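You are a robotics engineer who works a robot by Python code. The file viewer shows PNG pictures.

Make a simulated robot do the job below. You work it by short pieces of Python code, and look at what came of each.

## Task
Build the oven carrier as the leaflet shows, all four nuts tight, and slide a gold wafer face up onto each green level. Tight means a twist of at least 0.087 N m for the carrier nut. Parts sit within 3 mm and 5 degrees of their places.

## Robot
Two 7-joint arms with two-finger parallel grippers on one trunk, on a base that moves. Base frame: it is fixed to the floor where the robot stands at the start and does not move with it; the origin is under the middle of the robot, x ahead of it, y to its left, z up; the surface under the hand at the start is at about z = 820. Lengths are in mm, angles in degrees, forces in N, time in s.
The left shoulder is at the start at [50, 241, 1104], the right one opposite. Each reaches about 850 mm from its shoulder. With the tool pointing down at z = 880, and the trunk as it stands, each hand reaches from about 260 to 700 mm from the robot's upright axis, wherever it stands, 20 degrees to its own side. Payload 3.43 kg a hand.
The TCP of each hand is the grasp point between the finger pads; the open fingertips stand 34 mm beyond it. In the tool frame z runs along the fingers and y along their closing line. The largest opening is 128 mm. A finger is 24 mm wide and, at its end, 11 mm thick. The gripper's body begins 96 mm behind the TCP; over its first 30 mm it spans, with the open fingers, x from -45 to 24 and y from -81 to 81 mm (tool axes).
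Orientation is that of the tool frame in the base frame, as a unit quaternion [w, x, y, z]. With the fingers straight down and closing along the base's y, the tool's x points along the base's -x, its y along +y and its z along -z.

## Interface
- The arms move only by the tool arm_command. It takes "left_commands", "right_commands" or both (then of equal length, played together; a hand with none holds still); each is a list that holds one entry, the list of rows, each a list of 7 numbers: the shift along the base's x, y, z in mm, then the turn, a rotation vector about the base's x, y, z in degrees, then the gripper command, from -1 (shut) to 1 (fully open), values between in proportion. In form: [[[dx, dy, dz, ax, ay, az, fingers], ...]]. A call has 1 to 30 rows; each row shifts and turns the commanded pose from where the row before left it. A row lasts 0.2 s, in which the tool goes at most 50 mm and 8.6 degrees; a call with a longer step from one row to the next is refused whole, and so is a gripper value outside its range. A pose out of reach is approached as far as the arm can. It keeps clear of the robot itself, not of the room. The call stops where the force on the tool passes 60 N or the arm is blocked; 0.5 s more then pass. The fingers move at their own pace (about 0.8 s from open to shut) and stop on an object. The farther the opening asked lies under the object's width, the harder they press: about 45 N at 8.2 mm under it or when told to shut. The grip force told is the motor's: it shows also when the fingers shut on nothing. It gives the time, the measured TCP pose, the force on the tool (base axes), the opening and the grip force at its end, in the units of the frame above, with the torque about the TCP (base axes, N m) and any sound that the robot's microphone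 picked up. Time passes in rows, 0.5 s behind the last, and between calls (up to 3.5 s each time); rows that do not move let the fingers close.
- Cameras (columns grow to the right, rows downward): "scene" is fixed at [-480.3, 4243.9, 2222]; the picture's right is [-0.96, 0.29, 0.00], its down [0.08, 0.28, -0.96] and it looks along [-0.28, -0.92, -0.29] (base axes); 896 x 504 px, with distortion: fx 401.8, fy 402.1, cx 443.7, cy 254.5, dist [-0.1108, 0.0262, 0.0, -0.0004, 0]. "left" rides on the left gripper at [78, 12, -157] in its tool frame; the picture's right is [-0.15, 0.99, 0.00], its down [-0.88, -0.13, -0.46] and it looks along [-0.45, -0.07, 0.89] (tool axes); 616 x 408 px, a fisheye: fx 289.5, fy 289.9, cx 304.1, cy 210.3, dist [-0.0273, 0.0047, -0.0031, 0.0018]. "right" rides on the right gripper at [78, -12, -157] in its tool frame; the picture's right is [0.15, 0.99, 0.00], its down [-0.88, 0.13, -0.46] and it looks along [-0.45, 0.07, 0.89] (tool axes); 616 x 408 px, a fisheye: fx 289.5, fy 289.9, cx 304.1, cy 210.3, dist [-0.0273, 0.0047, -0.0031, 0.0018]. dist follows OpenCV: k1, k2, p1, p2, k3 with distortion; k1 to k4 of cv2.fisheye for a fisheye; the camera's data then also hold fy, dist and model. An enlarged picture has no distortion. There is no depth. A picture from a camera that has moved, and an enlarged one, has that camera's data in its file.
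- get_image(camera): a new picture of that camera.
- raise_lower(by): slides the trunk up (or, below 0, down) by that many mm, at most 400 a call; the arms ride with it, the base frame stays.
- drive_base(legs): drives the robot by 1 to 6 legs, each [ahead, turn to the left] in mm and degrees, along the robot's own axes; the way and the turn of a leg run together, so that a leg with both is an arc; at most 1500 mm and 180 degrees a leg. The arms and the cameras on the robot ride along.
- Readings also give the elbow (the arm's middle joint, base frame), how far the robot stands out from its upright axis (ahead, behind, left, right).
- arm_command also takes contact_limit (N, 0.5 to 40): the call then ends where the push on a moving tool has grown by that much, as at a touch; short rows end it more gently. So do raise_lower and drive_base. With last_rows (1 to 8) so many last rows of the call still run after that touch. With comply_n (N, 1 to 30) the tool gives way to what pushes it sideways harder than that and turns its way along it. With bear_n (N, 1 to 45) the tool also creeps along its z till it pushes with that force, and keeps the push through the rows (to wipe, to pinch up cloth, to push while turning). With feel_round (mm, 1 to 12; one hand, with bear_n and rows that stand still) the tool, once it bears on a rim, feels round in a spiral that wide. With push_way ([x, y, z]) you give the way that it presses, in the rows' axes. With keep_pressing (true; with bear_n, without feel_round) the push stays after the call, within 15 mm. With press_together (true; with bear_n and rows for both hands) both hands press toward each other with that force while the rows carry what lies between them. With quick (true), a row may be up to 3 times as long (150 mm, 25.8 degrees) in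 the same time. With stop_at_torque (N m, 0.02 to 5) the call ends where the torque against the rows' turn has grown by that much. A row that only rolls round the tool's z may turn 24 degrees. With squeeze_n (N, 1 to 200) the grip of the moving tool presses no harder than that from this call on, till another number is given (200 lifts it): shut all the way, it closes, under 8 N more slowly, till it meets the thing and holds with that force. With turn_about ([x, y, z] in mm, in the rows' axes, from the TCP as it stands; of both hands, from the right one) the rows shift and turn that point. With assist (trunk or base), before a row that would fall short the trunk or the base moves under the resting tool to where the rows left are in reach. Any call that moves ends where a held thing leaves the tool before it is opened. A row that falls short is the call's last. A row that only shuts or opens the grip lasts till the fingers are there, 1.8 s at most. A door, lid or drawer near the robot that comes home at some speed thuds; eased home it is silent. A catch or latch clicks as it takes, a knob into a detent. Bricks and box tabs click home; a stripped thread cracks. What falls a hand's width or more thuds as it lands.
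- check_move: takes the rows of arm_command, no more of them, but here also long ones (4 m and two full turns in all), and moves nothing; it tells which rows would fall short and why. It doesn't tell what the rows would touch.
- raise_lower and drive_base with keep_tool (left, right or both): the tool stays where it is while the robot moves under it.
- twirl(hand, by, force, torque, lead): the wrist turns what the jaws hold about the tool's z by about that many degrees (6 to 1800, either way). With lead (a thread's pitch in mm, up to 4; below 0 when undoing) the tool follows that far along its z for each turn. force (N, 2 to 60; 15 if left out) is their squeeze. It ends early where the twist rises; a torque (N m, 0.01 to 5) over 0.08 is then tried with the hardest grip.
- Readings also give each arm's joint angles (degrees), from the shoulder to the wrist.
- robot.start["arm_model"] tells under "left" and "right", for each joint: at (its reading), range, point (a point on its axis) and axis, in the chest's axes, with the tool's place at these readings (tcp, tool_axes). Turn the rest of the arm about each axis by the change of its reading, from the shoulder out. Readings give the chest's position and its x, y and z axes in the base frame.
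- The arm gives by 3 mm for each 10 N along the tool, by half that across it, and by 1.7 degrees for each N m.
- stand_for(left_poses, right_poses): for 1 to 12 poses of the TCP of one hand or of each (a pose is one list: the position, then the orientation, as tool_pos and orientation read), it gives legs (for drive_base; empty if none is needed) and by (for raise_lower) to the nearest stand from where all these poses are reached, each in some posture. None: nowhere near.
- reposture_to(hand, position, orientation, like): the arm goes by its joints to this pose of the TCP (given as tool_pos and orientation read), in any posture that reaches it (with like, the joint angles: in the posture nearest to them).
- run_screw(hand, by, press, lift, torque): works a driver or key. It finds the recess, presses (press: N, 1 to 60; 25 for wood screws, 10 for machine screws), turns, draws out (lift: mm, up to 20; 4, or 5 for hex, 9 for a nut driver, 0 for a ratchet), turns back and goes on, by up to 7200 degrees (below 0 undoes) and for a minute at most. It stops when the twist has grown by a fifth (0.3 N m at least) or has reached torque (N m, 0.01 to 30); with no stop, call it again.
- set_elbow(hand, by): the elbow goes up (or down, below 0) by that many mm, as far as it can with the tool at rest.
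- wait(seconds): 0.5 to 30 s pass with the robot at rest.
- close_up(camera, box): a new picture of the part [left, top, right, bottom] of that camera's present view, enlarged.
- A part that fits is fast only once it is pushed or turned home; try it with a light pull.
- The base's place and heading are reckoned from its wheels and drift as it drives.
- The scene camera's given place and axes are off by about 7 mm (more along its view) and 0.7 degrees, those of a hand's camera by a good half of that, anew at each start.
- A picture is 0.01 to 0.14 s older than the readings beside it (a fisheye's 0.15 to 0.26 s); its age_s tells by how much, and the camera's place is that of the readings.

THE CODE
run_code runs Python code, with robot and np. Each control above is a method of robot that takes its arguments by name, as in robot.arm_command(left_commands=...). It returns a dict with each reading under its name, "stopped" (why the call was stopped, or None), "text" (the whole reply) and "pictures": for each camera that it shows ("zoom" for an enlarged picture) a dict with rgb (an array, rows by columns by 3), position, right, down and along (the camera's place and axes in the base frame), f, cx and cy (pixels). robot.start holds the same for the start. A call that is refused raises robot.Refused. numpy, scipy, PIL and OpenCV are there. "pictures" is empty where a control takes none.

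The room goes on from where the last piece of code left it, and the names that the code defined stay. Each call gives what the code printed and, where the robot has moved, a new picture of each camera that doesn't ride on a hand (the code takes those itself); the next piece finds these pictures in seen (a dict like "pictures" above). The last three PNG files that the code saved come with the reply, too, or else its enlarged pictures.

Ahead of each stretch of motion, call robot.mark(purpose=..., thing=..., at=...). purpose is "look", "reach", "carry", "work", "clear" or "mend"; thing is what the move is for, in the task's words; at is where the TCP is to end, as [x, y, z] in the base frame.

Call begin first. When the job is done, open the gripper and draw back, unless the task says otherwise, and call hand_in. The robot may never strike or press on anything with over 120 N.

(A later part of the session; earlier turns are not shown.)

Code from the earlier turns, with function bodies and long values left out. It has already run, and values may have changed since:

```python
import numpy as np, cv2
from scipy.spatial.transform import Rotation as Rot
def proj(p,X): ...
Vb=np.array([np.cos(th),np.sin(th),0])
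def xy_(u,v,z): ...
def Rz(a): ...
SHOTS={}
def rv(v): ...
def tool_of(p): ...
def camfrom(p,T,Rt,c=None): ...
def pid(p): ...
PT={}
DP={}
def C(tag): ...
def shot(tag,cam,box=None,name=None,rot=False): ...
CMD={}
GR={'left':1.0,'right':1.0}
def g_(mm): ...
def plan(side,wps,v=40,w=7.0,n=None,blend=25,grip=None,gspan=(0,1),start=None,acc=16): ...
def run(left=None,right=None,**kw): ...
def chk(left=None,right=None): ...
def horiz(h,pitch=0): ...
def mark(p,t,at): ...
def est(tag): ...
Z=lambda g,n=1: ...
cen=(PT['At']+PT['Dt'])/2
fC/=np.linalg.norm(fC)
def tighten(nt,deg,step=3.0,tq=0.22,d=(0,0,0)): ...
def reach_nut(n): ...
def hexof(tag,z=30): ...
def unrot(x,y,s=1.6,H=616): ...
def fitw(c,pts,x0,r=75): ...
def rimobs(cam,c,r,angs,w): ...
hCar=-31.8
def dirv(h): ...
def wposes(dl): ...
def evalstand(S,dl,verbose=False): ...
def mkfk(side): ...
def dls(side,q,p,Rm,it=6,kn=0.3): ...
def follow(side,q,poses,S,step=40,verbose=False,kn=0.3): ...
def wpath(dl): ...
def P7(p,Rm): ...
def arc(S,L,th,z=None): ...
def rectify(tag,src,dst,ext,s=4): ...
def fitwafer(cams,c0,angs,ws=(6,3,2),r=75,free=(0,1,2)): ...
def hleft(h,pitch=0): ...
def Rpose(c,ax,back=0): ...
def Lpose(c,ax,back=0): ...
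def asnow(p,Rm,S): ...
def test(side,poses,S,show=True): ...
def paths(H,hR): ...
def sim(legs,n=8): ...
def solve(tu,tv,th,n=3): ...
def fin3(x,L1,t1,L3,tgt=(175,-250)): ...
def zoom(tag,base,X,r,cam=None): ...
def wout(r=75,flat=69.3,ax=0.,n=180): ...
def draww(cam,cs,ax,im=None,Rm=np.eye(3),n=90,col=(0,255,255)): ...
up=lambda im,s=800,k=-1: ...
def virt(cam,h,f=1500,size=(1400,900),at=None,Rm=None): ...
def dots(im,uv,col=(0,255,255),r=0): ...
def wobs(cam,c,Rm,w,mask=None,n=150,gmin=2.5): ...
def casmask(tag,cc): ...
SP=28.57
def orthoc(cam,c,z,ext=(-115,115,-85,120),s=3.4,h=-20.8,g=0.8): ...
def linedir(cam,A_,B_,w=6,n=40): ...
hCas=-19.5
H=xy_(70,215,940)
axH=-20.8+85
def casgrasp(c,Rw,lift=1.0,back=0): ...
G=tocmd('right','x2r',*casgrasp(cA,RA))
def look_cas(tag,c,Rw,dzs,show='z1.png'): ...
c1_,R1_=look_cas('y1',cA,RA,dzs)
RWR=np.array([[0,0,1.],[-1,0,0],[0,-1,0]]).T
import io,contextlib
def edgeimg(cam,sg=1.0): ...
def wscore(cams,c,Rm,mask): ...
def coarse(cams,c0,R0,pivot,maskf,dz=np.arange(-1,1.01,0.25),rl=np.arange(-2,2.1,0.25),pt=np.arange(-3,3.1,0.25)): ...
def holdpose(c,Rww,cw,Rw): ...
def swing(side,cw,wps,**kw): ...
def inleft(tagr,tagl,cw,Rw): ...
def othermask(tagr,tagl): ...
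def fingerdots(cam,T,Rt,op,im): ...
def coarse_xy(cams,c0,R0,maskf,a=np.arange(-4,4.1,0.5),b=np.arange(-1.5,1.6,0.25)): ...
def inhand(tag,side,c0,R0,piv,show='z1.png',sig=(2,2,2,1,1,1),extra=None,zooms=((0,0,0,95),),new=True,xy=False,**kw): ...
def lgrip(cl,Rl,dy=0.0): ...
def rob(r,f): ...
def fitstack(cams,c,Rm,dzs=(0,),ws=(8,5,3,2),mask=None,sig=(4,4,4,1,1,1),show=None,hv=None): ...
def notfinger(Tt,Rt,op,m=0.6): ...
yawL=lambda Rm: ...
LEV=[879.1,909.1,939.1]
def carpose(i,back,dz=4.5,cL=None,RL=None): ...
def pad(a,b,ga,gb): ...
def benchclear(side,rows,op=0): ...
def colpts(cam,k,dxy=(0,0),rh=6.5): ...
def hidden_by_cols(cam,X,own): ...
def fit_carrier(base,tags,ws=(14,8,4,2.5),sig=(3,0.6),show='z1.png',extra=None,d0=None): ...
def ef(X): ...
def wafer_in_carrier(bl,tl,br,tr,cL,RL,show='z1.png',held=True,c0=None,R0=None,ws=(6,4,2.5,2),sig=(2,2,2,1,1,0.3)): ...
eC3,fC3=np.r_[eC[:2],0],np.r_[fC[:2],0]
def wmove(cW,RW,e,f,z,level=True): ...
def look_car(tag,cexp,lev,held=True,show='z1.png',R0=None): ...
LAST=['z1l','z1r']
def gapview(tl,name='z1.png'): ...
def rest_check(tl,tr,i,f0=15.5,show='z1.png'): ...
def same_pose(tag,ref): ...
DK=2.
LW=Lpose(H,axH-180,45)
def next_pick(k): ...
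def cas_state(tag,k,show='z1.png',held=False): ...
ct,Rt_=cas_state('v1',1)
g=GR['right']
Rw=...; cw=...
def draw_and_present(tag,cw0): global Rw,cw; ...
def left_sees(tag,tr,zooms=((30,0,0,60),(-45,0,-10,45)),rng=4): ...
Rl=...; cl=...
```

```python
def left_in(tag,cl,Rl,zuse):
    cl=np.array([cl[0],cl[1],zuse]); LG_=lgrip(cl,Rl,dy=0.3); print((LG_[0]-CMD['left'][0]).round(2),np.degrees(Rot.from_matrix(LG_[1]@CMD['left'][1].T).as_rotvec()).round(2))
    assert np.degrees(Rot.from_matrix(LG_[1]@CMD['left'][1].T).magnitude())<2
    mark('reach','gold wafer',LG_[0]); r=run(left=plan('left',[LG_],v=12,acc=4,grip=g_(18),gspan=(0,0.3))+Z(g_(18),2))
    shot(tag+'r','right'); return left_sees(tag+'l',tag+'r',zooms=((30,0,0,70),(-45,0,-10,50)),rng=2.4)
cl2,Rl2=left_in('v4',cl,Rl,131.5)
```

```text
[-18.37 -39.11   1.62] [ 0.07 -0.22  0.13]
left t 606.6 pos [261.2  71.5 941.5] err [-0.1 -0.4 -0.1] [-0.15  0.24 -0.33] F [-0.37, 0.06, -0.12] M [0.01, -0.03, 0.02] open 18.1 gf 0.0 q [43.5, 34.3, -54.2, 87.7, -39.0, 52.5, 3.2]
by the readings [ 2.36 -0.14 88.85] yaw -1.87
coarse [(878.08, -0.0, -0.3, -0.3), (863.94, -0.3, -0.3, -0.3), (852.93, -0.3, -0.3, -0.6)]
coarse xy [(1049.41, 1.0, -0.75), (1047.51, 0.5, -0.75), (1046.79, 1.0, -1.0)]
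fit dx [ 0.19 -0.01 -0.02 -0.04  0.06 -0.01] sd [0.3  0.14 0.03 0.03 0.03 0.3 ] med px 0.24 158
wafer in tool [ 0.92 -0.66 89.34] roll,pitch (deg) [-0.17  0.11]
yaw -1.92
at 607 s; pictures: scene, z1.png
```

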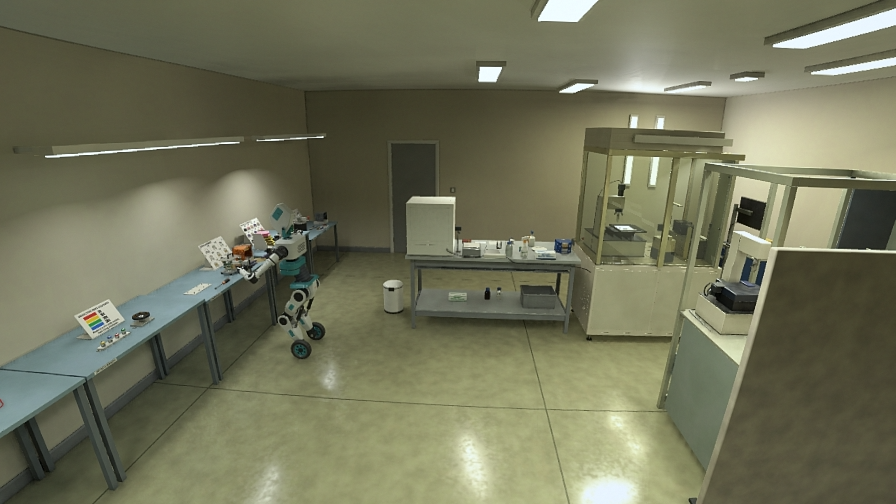

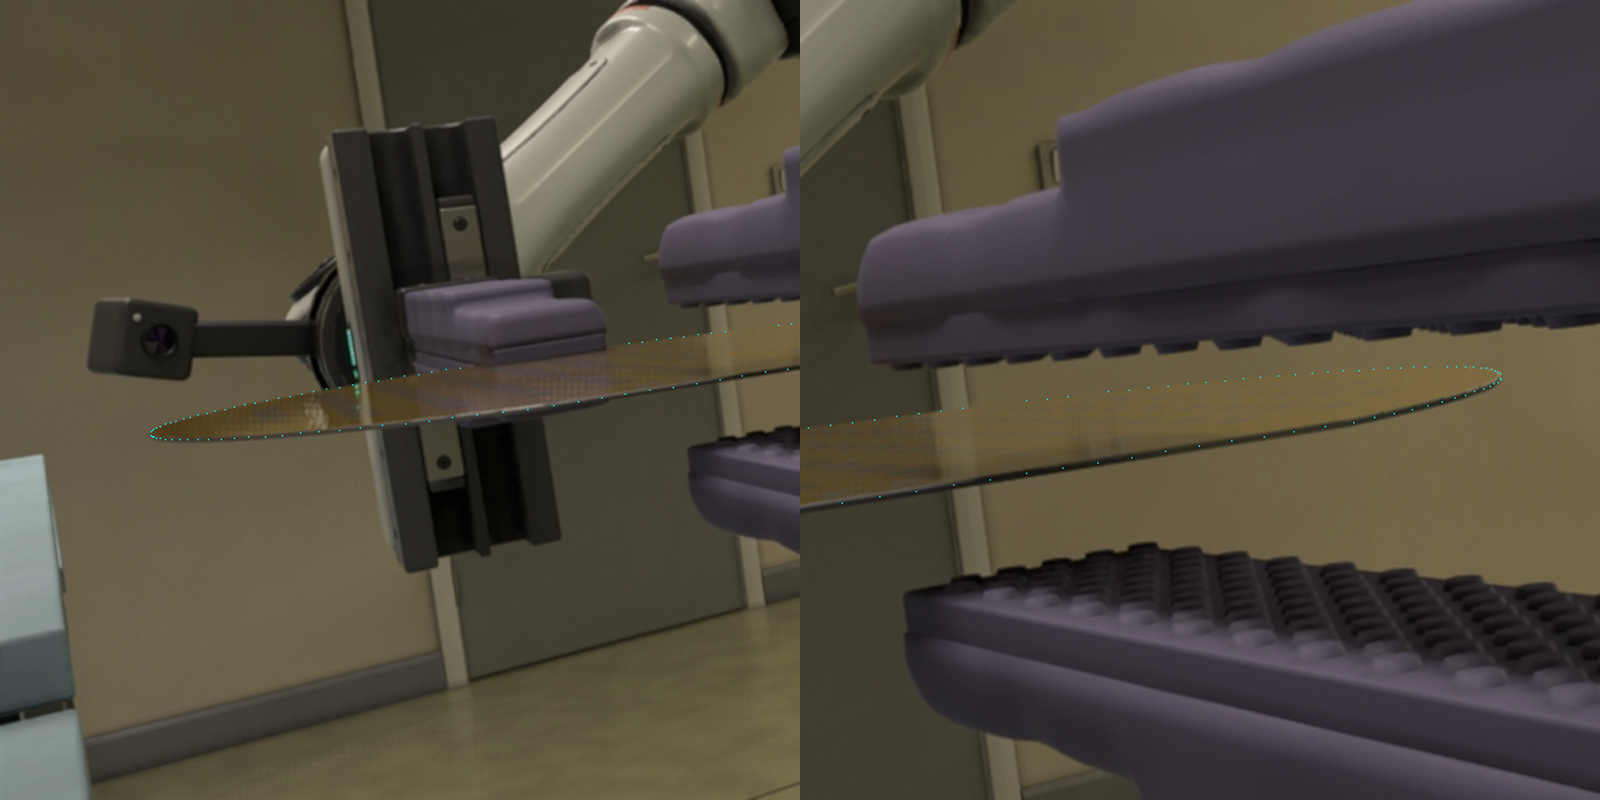

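```python
def hand_over(tag,cl2,Rl2):
    g=GR['left']; r=run(left=[[0,0,float(cl2[1]),0,0,0,g],[0,0,0,0,0,0,-1]]+Z(-1,3)); print('right',r['right_mean force'],r['right_moment'])
    if np.linalg.norm(r['left_mean force'])>4 or r['left_grip_force']<30: return None
    p0,R0=CMD['right']; mark('clear','gold wafer',p0-45*R0[:,2]); r=run(right=Z(g_(16),4))
    return inhand(tag,'left',np.array([cl2[0],0,cl2[2]]),Rl2,[62,0,0],zooms=((30,0,0,70),),dz=np.arange(-0.75,0.8,0.25),rl=np.arange(-2.1,2.2,0.3),pt=np.arange(-2.4,2.5,0.3),sig=(0.4,1,2,1,1,0.3),xy=False)
cL,RL_=hand_over('v5l',cl2,Rl2)
```

```text
left t 608.1 pos [260.7  73.1 940.6] err [-0.6  1.2 -0.4] [ 0.16  0.17 -0.17] F [-0.05, 0.04, 0.56] M [-0.15, 0.05, 0.0] open 0.0 gf 42.1 q [43.6, 34.3, -54.3, 87.6, -39.2, 52.5, 3.4]
right [0.01, 0.02, 0.11] [0.0, 0.01, 0.0]
right t 609.5 pos [187.5 -91.2 941.6] err [0.5 0.9 1.3] [-0.06  0.1  -0.02] F [0.11, -0.2, -0.73] M [-0.04, 0.0, 0.0] open 15.9 gf 0.1 q [87.8, 64.3, -120.3, 87.9, -165.0, -65.4, 145.9]
coarse [(633.16, 0.3, -0.0, 0.0), (624.81, 0.6, -0.0, 0.25), (557.31, 0.3, -0.3, 0.25)]
fit dx [-0.01  0.1  -0.01 -0.   -0.03 -0.01] sd [0.4  0.15 0.09 0.09 0.04 0.3 ] med px 0.25 87
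wafer in tool [ 0.83 -0.01 89.35] roll,pitch (deg) [0.12 0.14]
at 610 s; pictures: scene, z1.png
```

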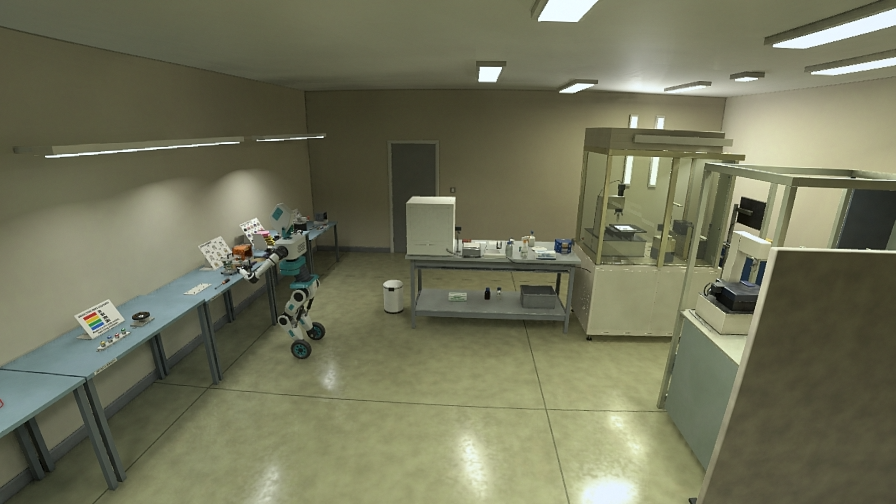

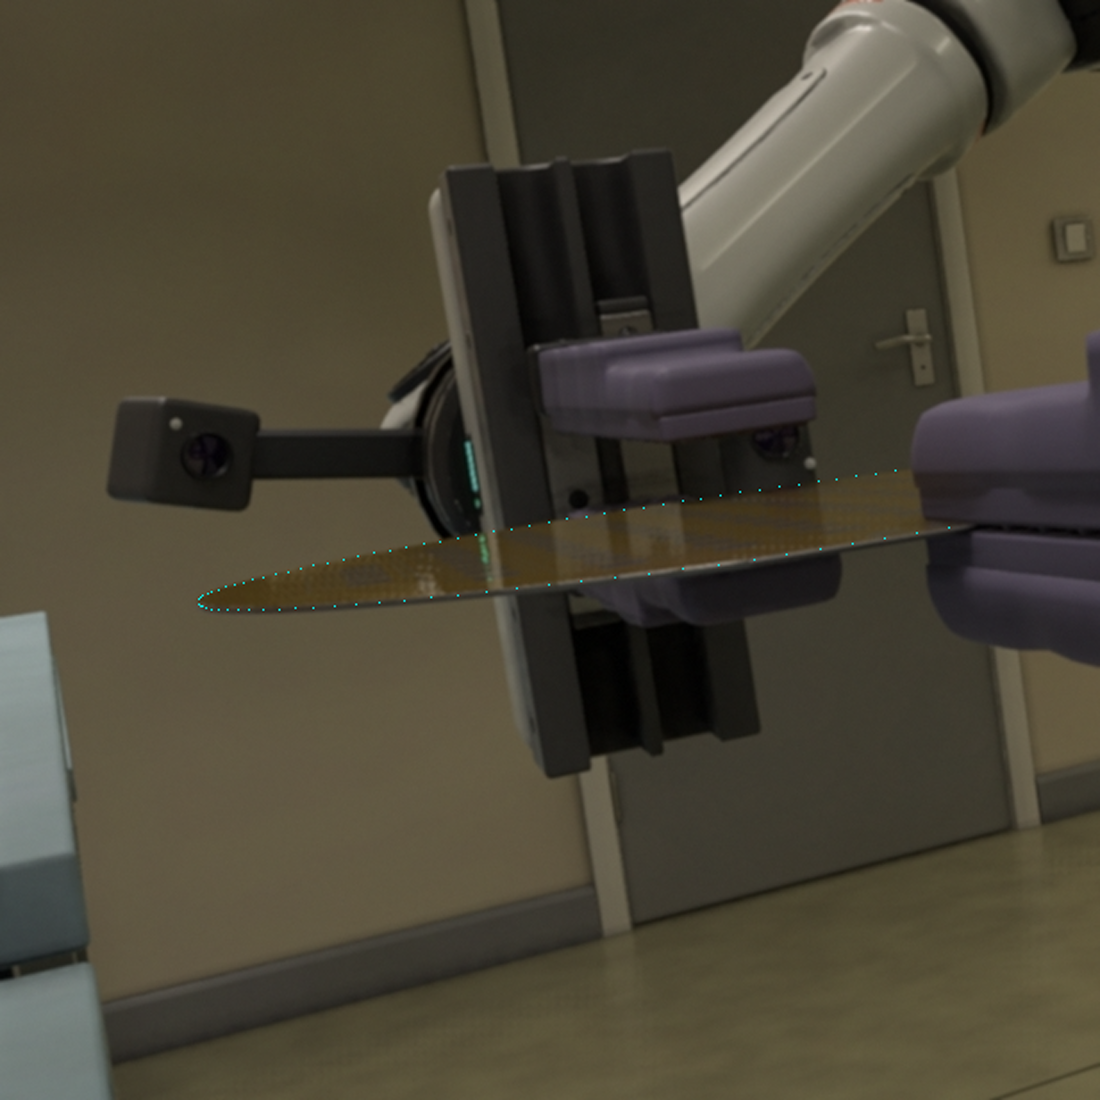

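```python
OFF=np.array([-0.7,2.0,0.0])
def to_carrier(i,RW_,go=True):
    p0,R0=CMD['right']; rr=plan('right',[(p0-45*R0[:,2],None),RW_],v=22,w=5,acc=8,blend=20)
    P1=carpose(i,118,cL=cL,RL=RL_); P2=carpose(i,14.8+28,cL=cL,RL=RL_)
    ll=Z(-1,4)+swing('left',cL,[(P1[0]+P1[1]@cL+OFF,P1[1]),(P2[0]+P2[1]@cL+OFF,P2[1])],v=32,w=6.5,acc=6,blend=26)+Z(-1,2)
    ll,rr=pad(ll,rr,-1,GR['right']); p,Rm=CMD['left']; tr=[]
    for r_ in ll: p=p+r_[:3]; Rm=rv(r_[3:6])@Rm; tr.append(ef(p+Rm@cL-OFF))
    print(len(ll),'bench',benchclear('left',ll),np.round([t for t in tr if t[1]>-125],1).tolist())
    r=chk(left=ll,right=rr)
    if 'every row is in reach' not in r['text'] or len(ll)>30 or not go: return False
    mark('carry','gold wafer',carpose(i,0,0.4,cL=cL,RL=RL_)[0]+OFF); r=run(left=ll,right=rr); return True
def fit_carrier_ms(base,tags,show=None):
    p=SHOTS[base]; d0=DP.get(pid(p),np.zeros(6)).copy(); best=None
    for dz in (0,-1.3,1.3,-2.6,2.6):
        with contextlib.redirect_stdout(io.StringIO()) as so: d=fit_carrier(base,tags,ws=(10,5,3,2.5),d0=d0+[0,0,dz,0,0,0],show=None)
        ln=so.getvalue().split('\n')[0]; md,n=float(ln.split()[-2]),int(ln.split()[-1]); sc=n*(1-md)
        if best is None or sc>best[0]: best=(sc,d)
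    with contextlib.redirect_stdout(io.StringIO()) as so: fit_carrier(base,tags,ws=(2.5,),d0=best[1],show=show)
    print(so.getvalue().split('\n')[0])
def look_car(tag,lev,right=True):
    tl,tr=tag+'l',tag+'r'; dl,dr=DP[pid(SHOTS[LAST[0]])],DP[pid(SHOTS[LAST[1]])]
    shot(tl,'left'); DP.setdefault(pid(SHOTS[tl]),dl.copy()); LAST[0]=tl
    zoom(tl+'a',tl,np.r_[(PT['Df']*0.62+PT['Cf']*0.38)[:2],(lev+908)/2],76); zoom(tl+'b',tl,np.r_[(PT['Af']*0.5+PT['Bf']*0.5)[:2],908],76); fit_carrier_ms(tl,[tl+'a',tl+'b'],show='z2.png')
    if right:
        shot(tr,'right'); DP.setdefault(pid(SHOTS[tr]),dr.copy()); LAST[1]=tr; zoom(tr+'a',tr,np.r_[cen[:2]+15*fC[:2],905],68); fit_carrier_ms(tr,[tr+'a'],show='z3.png')
    Tl,Rl_=est(tl); c0,R0=Tl+Rl_@cL,Rl_@RL_; print('held wafer e,f,z',ef(c0).round(2),'tilt',np.degrees([R0[:,2]@eC3,R0[:,2]@fC3]).round(2),'flat',round(np.degrees(np.arctan2(-R0[1,0],-R0[0,0]))-hCar,2)); return c0,R0
if to_carrier(1,(xy_(-115,275,972),horiz(-20.8+55))):
    cW,RW=look_car('v6',909,right=False); gapview('v6l');
```

```text
27 bench 55.3 [[15.8, -122.2, 917.6], [7.9, -112.6, 915.6], [1.3, -99.4, 913.9], [-0.0, -76.3, 913.6], [-0.0, -55.7, 913.6], [-0.0, -40.7, 913.6], [-0.0, -31.5, 913.6], [-0.0, -28.0, 913.6], [-0.0, -28.0, 913.6], [-0.0, -28.0, 913.6]]
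every row is in reach
left t 615.0 pos [377.8  16.7 912.3] err [ 0.2 -0.6 -1.1] [ 0.26  0.17 -0.07] F [0.15, -0.01, -0.16] M [0.05, 0.0, 0.01] open 0.0 gf 42.2 q [40.9, 12.8, -72.0, 94.6, -44.4, -62.6, -6.7]
right t 615.0 pos [ 216.1 -203.9  973.4] err [-0.1  1.3  1.4] [-0.29 -0.03  0.17] F [0.02, 0.19, -0.28] M [-0.02, 0.0, 0.0] open 15.9 gf 0.1 q [92.0, 77.4, -120.4, 93.9, -151.0, -46.6, 139.0]
carrier view v6l [ 0.14 -1.24 -0.44 -0.12  0.05  0.41] sd [0.31 0.11 0.2  0.04 0.07 0.06] med 0.13 578
held wafer e,f,z [  0.25 -28.66 911.42] tilt [0.04 0.09] flat 0.3
at 615 s; pictures: scene, z2.png, z1.png
```

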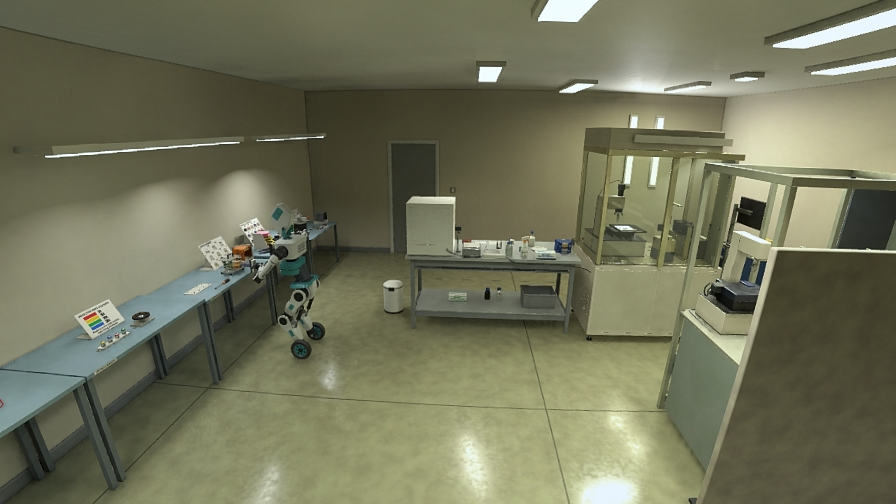

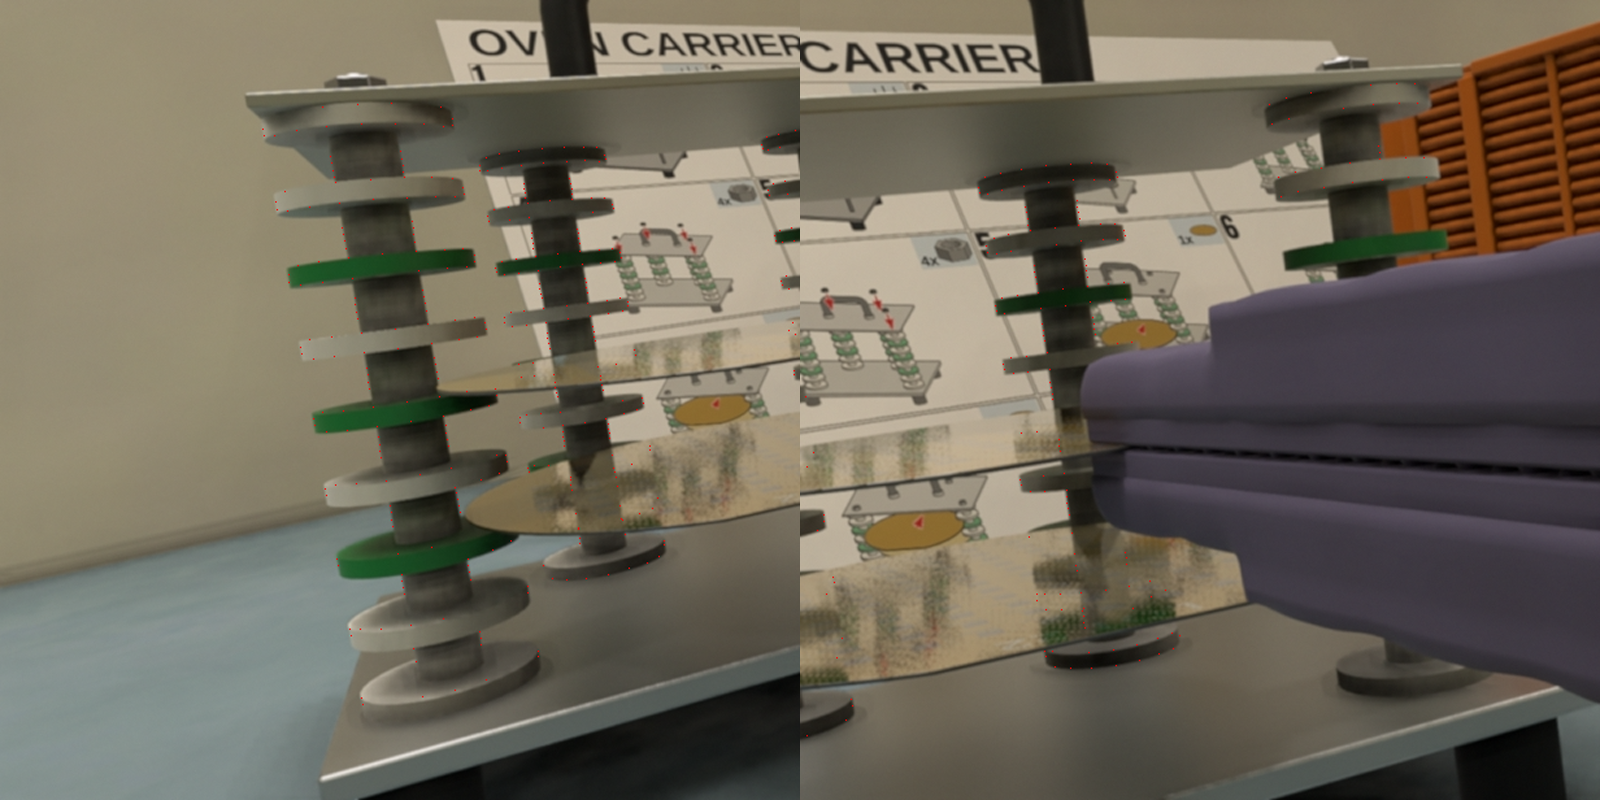

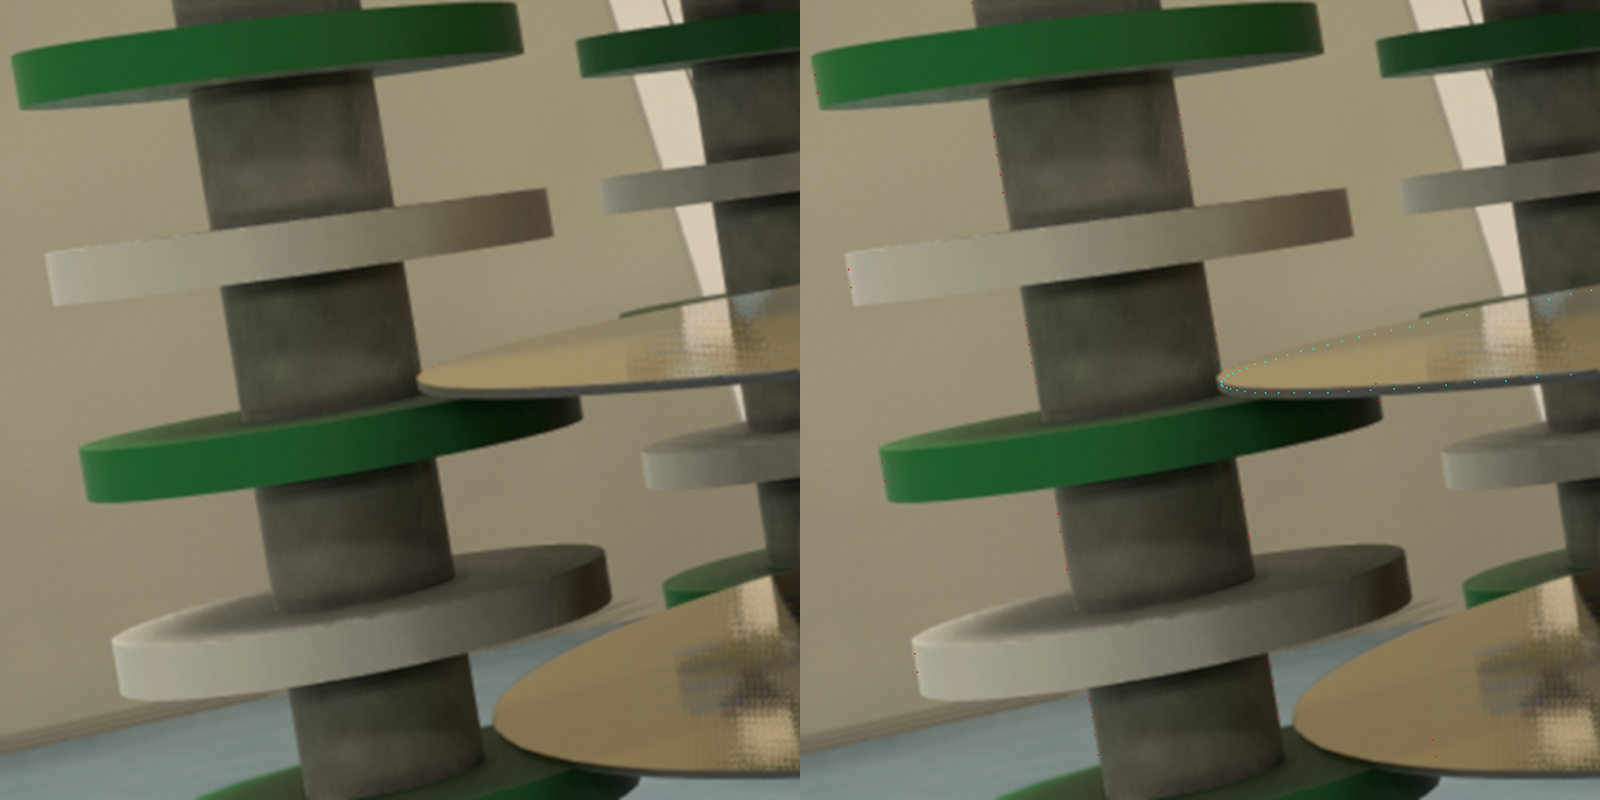

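```python
def slide_home(i,cW,RW,de=0.0):
    z=LEV[i]; wps=[wmove(cW,RW,de,-12,z+3.3,False),wmove(cW,RW,de,9,z+2.9,False),wmove(cW,RW,de,15.4,z+0.9,False)]
    rows=plan('left',wps,v=4.8,acc=2,blend=4)+Z(-1,2); print(len(rows),benchclear('left',rows)); return run(left=rows,contact_limit=2.5)
r=slide_home(1,cW,RW,0.1)
cW,RW=look_car('v7',909)
cW2,RW2=wafer_in_carrier('v7l',['v7la'],'v7r',['v7ra'],cL,RL_,ws=(4,3,2),sig=(1,0.3,0.5,0.3,0.3,0.5))
```

```text
14 15.1
left t 618.0 pos [415.9  -3.7 911.8] err [ 0.7  2.1 -0.2] [ 0.26  0.17 -0.07] F [0.15, 0.38, 0.29] M [-0.01, 0.04, 0.01] open 0.0 gf 42.8 q [44.3, 9.2, -70.2, 84.5, -43.5, -56.9, -4.4]
carrier view v7l [ 1.13 -0.45 -0.6  -0.04 -0.09 -0.77] sd [0.16 0.14 0.12 0.04 0.06 0.06] med 0.11 453
carrier view v7r [ 2.32 -0.97 -0.75  0.01  0.01  0.06] sd [0.29 0.27 0.32 0.05 0.06 0.03] med 0.13 683
held wafer e,f,z [ -1.71  15.91 911.01] tilt [0.15 0.08] flat -0.86
expected [ -1.71  15.91 911.01] tilt [0.14 0.01]
fit dx [-0.45 -0.04 -0.2  -0.11  0.12  0.04] sd [0.21 0.25 0.05 0.05 0.05 0.48] med px 0.23 170
wafer e,f,z [ -1.74  16.36 910.81] tilt [ 0.27 -0.04] flat heading -0.83 in tool [ 0.85 -0.22 89.8 ]
at 618 s; pictures: scene, z2.png, z3.png, z1.png
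```

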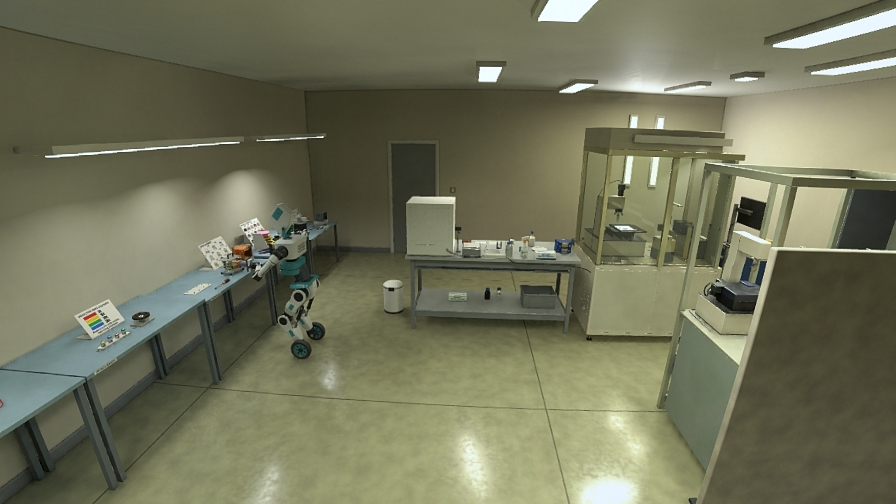

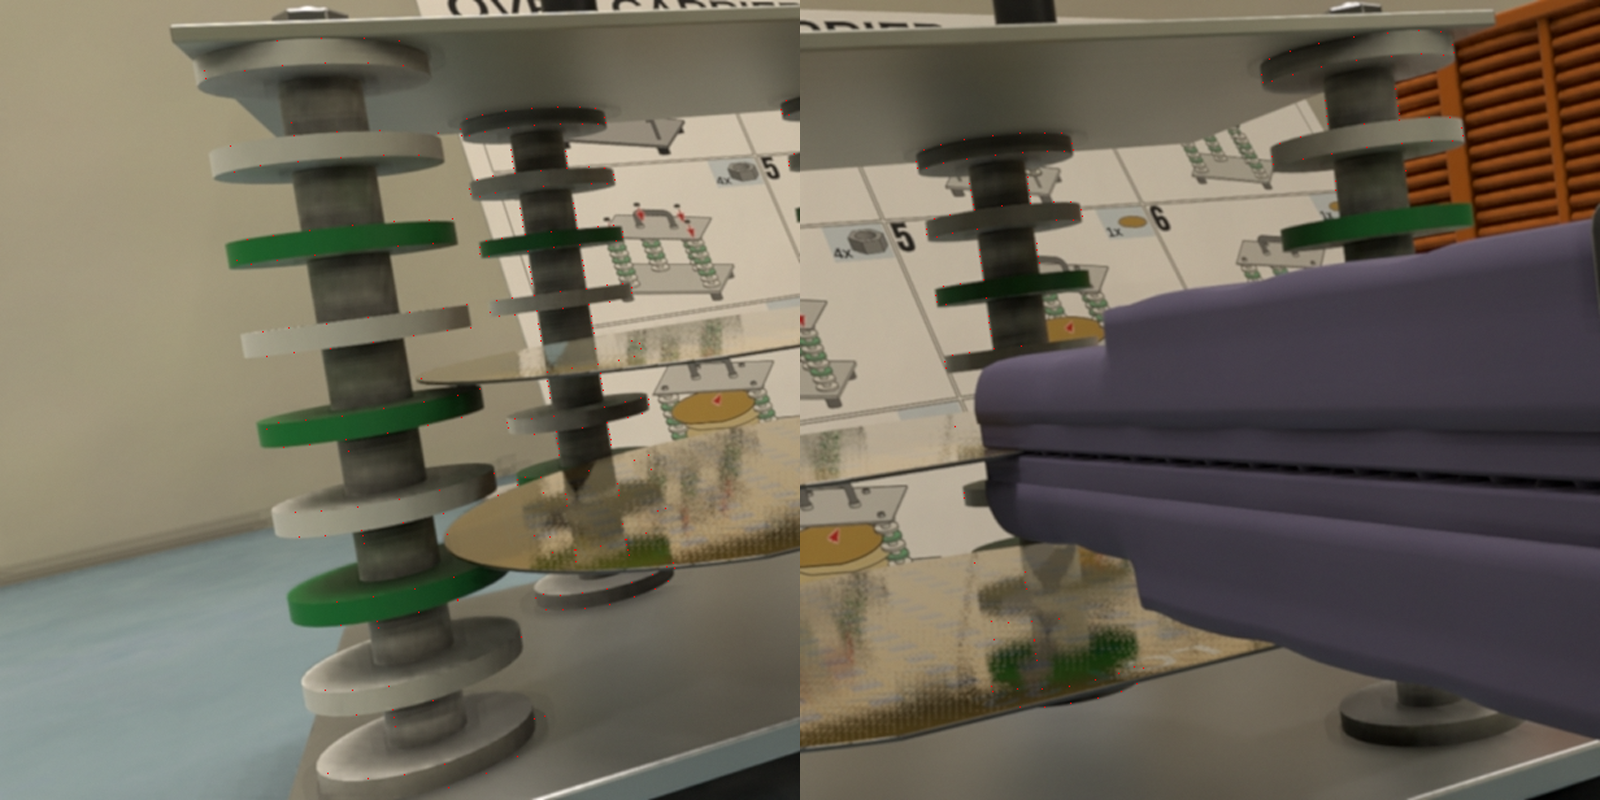

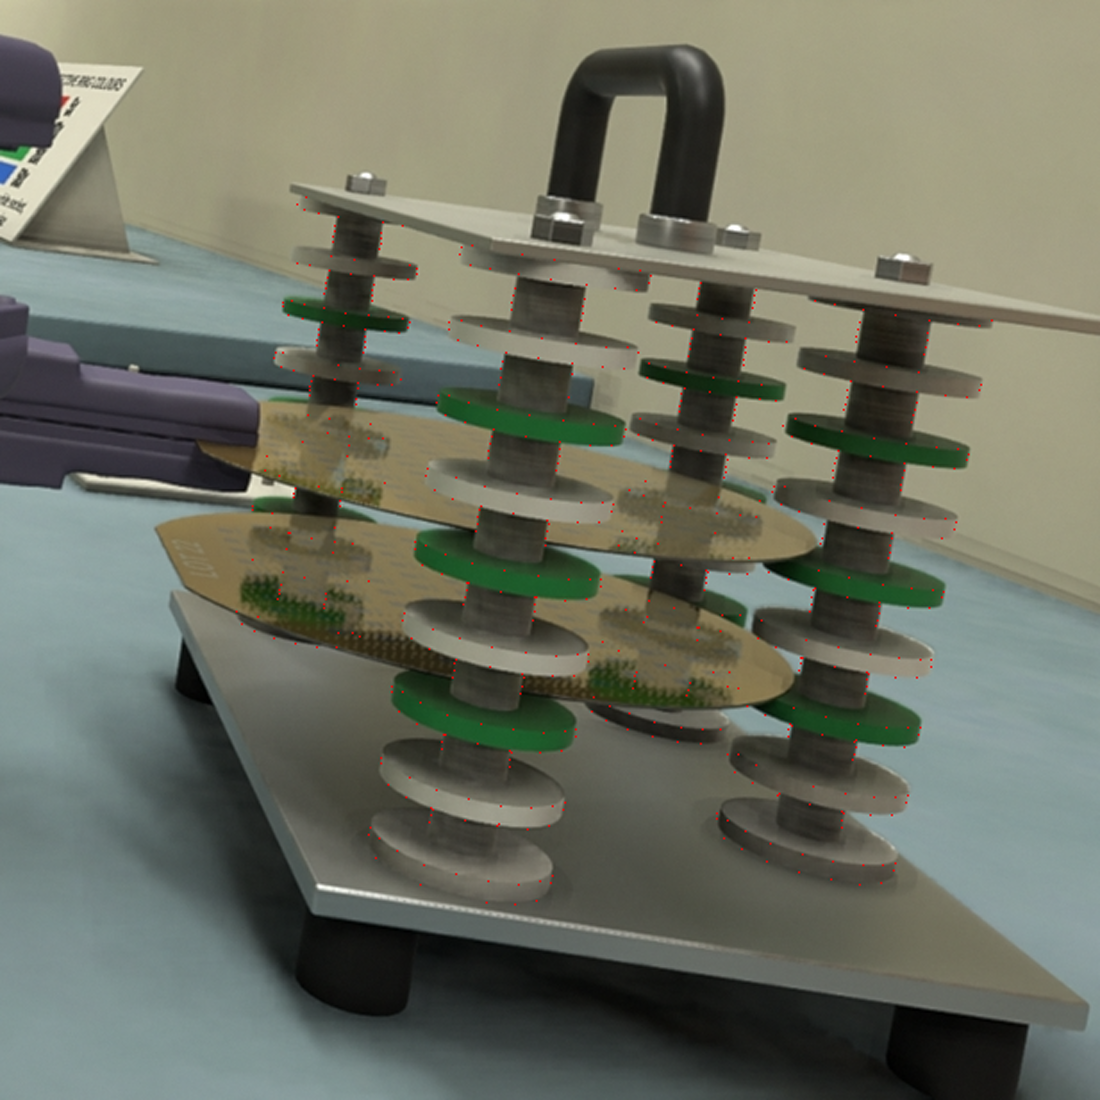

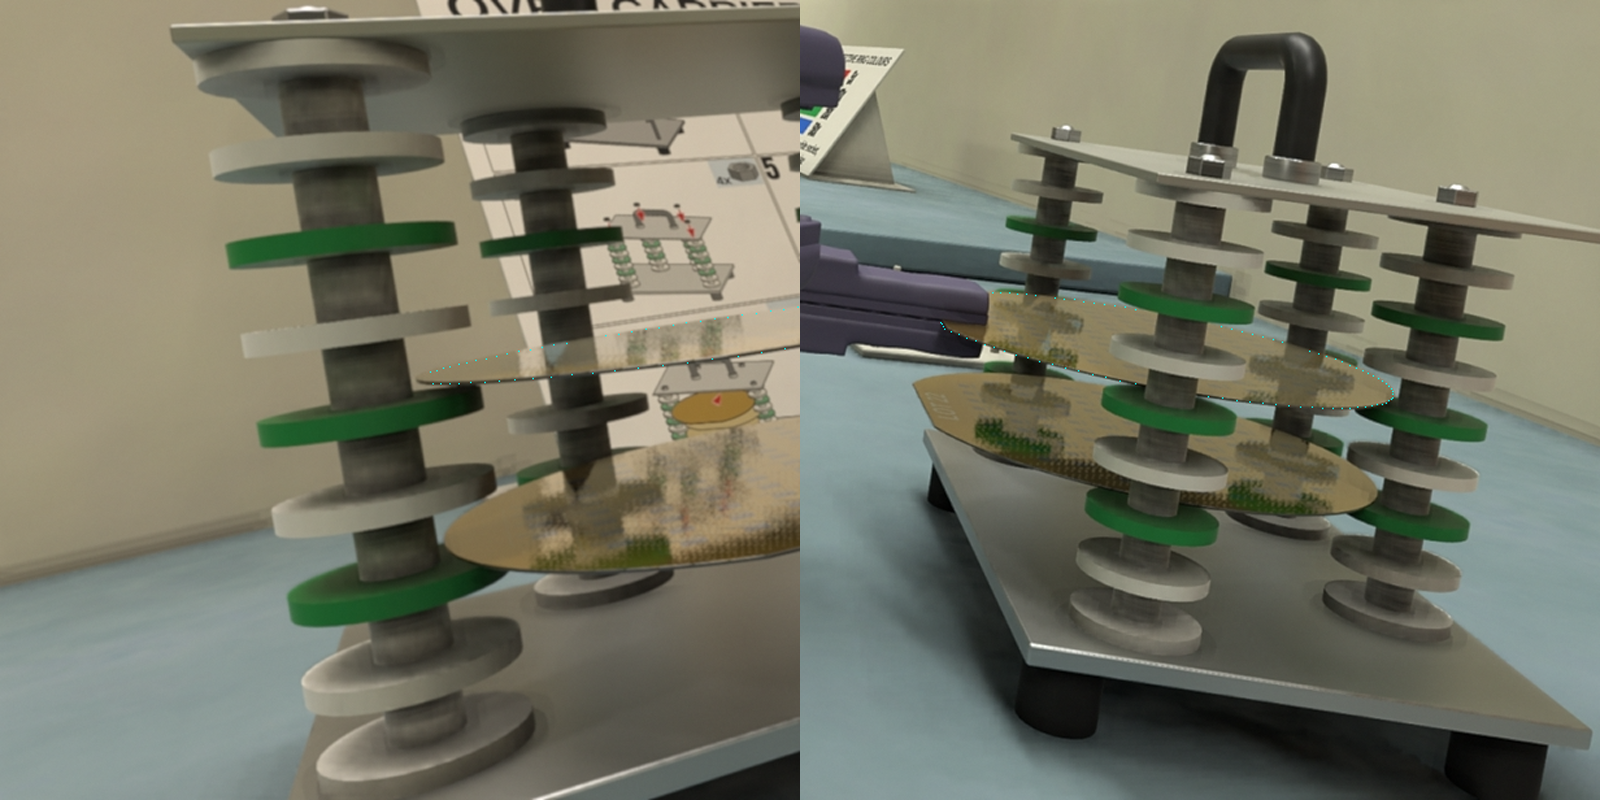

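```python
def fit_carrier_ms(base,tags,show=None,d0=None):
    p=SHOTS[base]; T,Rt=tool_of(p); d0=np.array([1.5,-1.5,0,0,0,0.1]) if d0 is None else d0; op=p['open']; nf=notfinger(T+d0[:3],Rt,op if op>2 else -3,m=3); D=[]
    for t_ in tags:
        c=camfrom(SHOTS[t_],T+d0[:3],rv(d0[3:])@Rt); gx,gy=edgeimg(c,1.3); Xs=[];Ns=[]
        for k in 'ABCD':
            X,Tn,kd=colpts(c,k); m=hidden_by_cols(c,X,k)&nf(c,X)&((X-c['position'])@c['along']>20); X,Tn=X[m],Tn[m]
            if len(X): uv=proj(c,X); tt=proj(c,X+0.05*Tn)-uv; tt/=np.linalg.norm(tt,axis=1)[:,None]; Xs.append(X); Ns.append(np.stack([-tt[:,1],tt[:,0]],1))
        D.append((c,np.vstack(Xs),np.vstack(Ns),gx,gy))
    v=np.r_[cen[:2],900]-D[0][0]['position']; v[2]=0; v/=np.linalg.norm(v); l=np.array([-v[1],v[0],0]); out=[]
    for a in np.arange(-3,3.1,0.5):
        for b in np.arange(-3,3.1,0.5):
            for cdep in (-2,0,2):
                sh=a*l+[0,0,b]+cdep*v; sc=0
                for c,X,nn,gx,gy in D:
                    uv=proj(c,X-sh); ok=(uv>2).all(1)&(uv<613).all(1); i,j=np.round(uv[ok,1]).astype(int),np.round(uv[ok,0]).astype(int)
                    sc+=np.minimum(np.linalg.norm(gx[i,j]*nn[ok,:1]+gy[i,j]*nn[ok,1:],axis=1),10).sum()
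                out.append((sc,sh))
    out.sort(key=lambda o:-o[0])
    with contextlib.redirect_stdout(io.StringIO()) as so: fit_carrier(base,tags,ws=(5,3.5,2.5),d0=d0+np.r_[out[0][1],0,0,0],show=show)
    print(so.getvalue().split('\n')[0])
fit_carrier_ms('v7l',['v7la','v7lb'],show='z2.png'); cW,RW=gapview('v7l','z3.png'); print(ef(cW))
cW2,RW2=wafer_in_carrier('v7l',['v7lg'],'v7r',['v7ra'],cL,RL_,ws=(4,3,2),sig=(1,0.3,0.5,0.3,0.3,0.5),show=None)
```

```text
carrier view v7l [ 0.27 -3.07 -0.4  -0.08  0.01  0.15] sd [0.14 0.08 0.12 0.04 0.06 0.05] med 0.11 537
[ -0.445  16.503 911.11 ]
expected [ -0.45  16.5  911.11] tilt [0.06 0.08]
fit dx [ 0.63 -0.13 -0.09 -0.14  0.11  0.08] sd [0.21 0.13 0.05 0.04 0.04 0.48] med px 0.06 143
wafer e,f,z [ -0.58  15.87 911.02] tilt [0.21 0.03] flat heading 0.13 in tool [ 0.98 -0.1  88.72]
at 618 s; pictures: z2.png, z3.png
```

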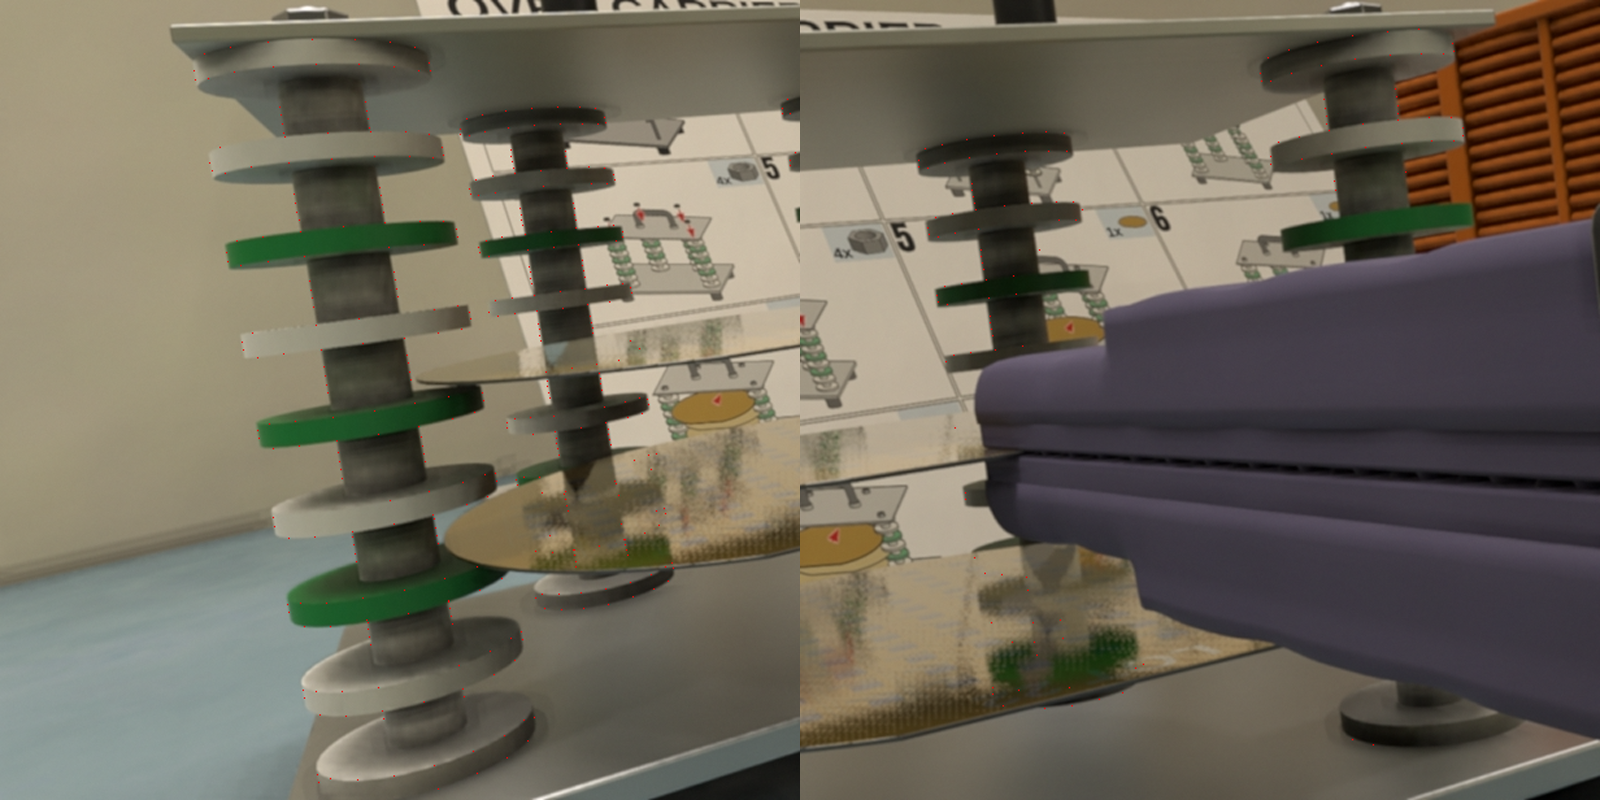

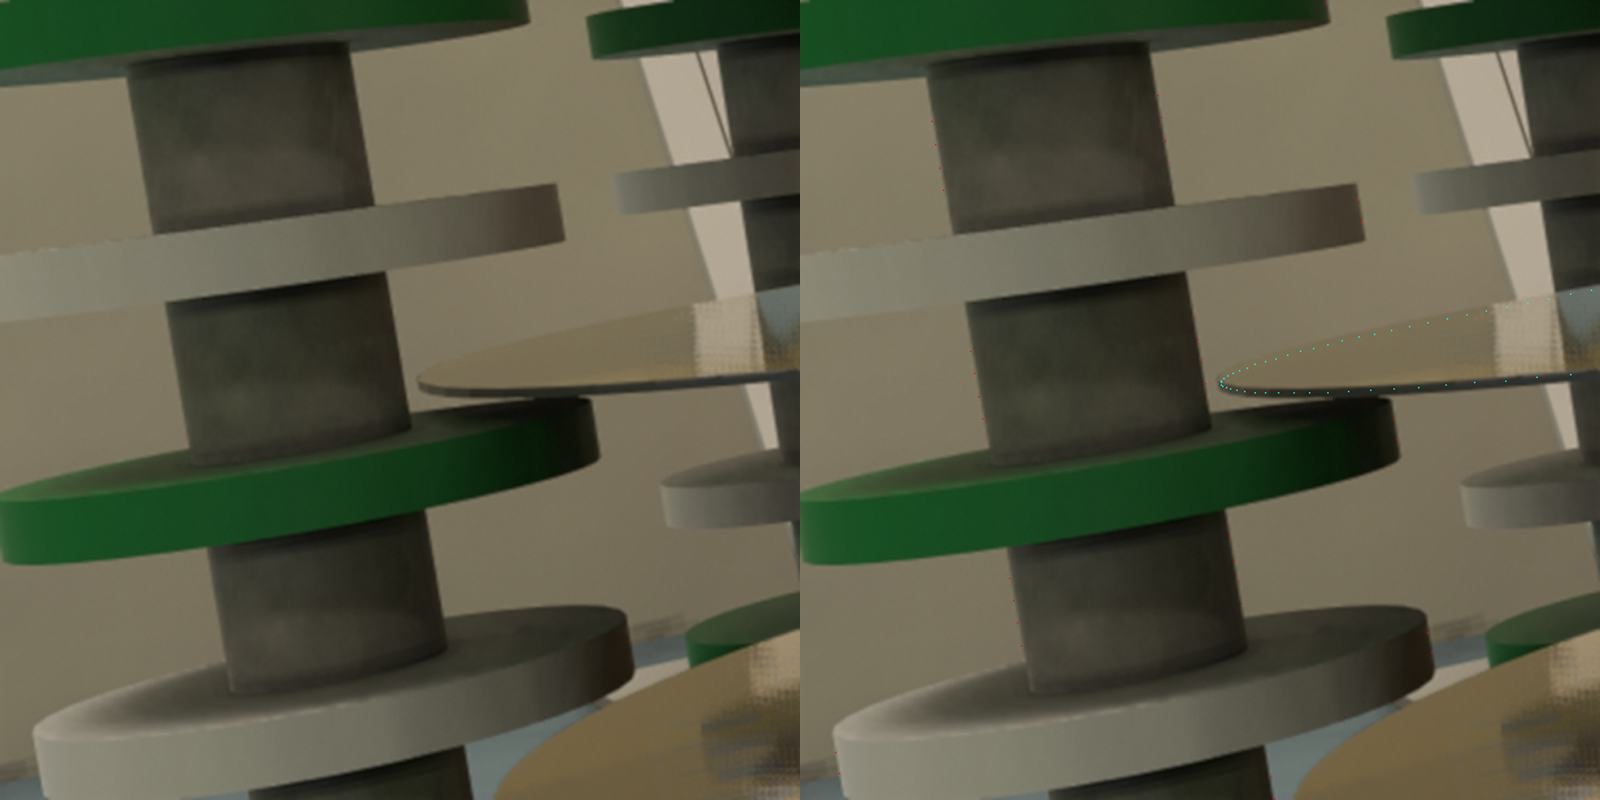

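```python
def set_down(i,cW2,tag,de=0.0,df=0.0):
    d=df*fC3+de*eC3+[0,0,LEV[i]+0.4-cW2[2]]
    r=run(left=[[*map(float,d),0,0,0,-1],[0,0,0,0,0,0,-1]]+Z(g_(14),4))
    tl,tr=tag+'l',tag+'r'; shot(tl,'left'); shot(tr,'right')
    for t in (tl,tr): DP.setdefault(pid(SHOTS[t]),np.array([1.5,-1.5,0,0,0,0.1]))
    zoom(tl+'a',tl,np.r_[(PT['Df']*0.62+PT['Cf']*0.38)[:2],908],76); zoom(tl+'b',tl,np.r_[(PT['Af']*0.5+PT['Bf']*0.5)[:2],908],76); zoom(tr+'a',tr,np.r_[cen[:2]+15*fC[:2],905],68)
    fit_carrier_ms(tl,[tl+'a',tl+'b']); fit_carrier_ms(tr,[tr+'a']); return rest_check(tl,tr,i,f0=15.8)
cW,RW=set_down(1,cW2,'v8',de=0.3)
```

```text
left t 619.7 pos [414.6  -7.3 911. ] err [-0.4 -1.3  0.6] [ 0.26  0.17 -0.07] F [-0.05, 0.2, 0.08] M [-0.04, -0.04, -0.03] open 14.1 gf 0.0 q [44.3, 8.9, -70.3, 84.1, -43.8, -56.8, -4.1]
carrier view v8l [ 1.15 -1.9  -0.54 -0.07 -0.01  0.23] sd [0.16 0.08 0.13 0.04 0.06 0.05] med 0.13 511
carrier view v8r [ 2.88 -0.45 -0.71 -0.02  0.01  0.04] sd [0.29 0.27 0.32 0.05 0.06 0.03] med 0.15 685
expected [ -0.    15.8  909.45] tilt [-0.01 -0.07]
fit dx [-0.9   0.13  0.03 -0.01  0.01 -0.19] sd [0.16 0.14 0.04 0.03 0.04 0.62] med px 0.23 143
wafer e,f,z [  0.13  16.7  909.48] tilt [ 0.01 -0.01] flat heading -0.19 in tool [ 1.28 -0.34 89.47]
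at 620 s; pictures: scene, z1.png
```

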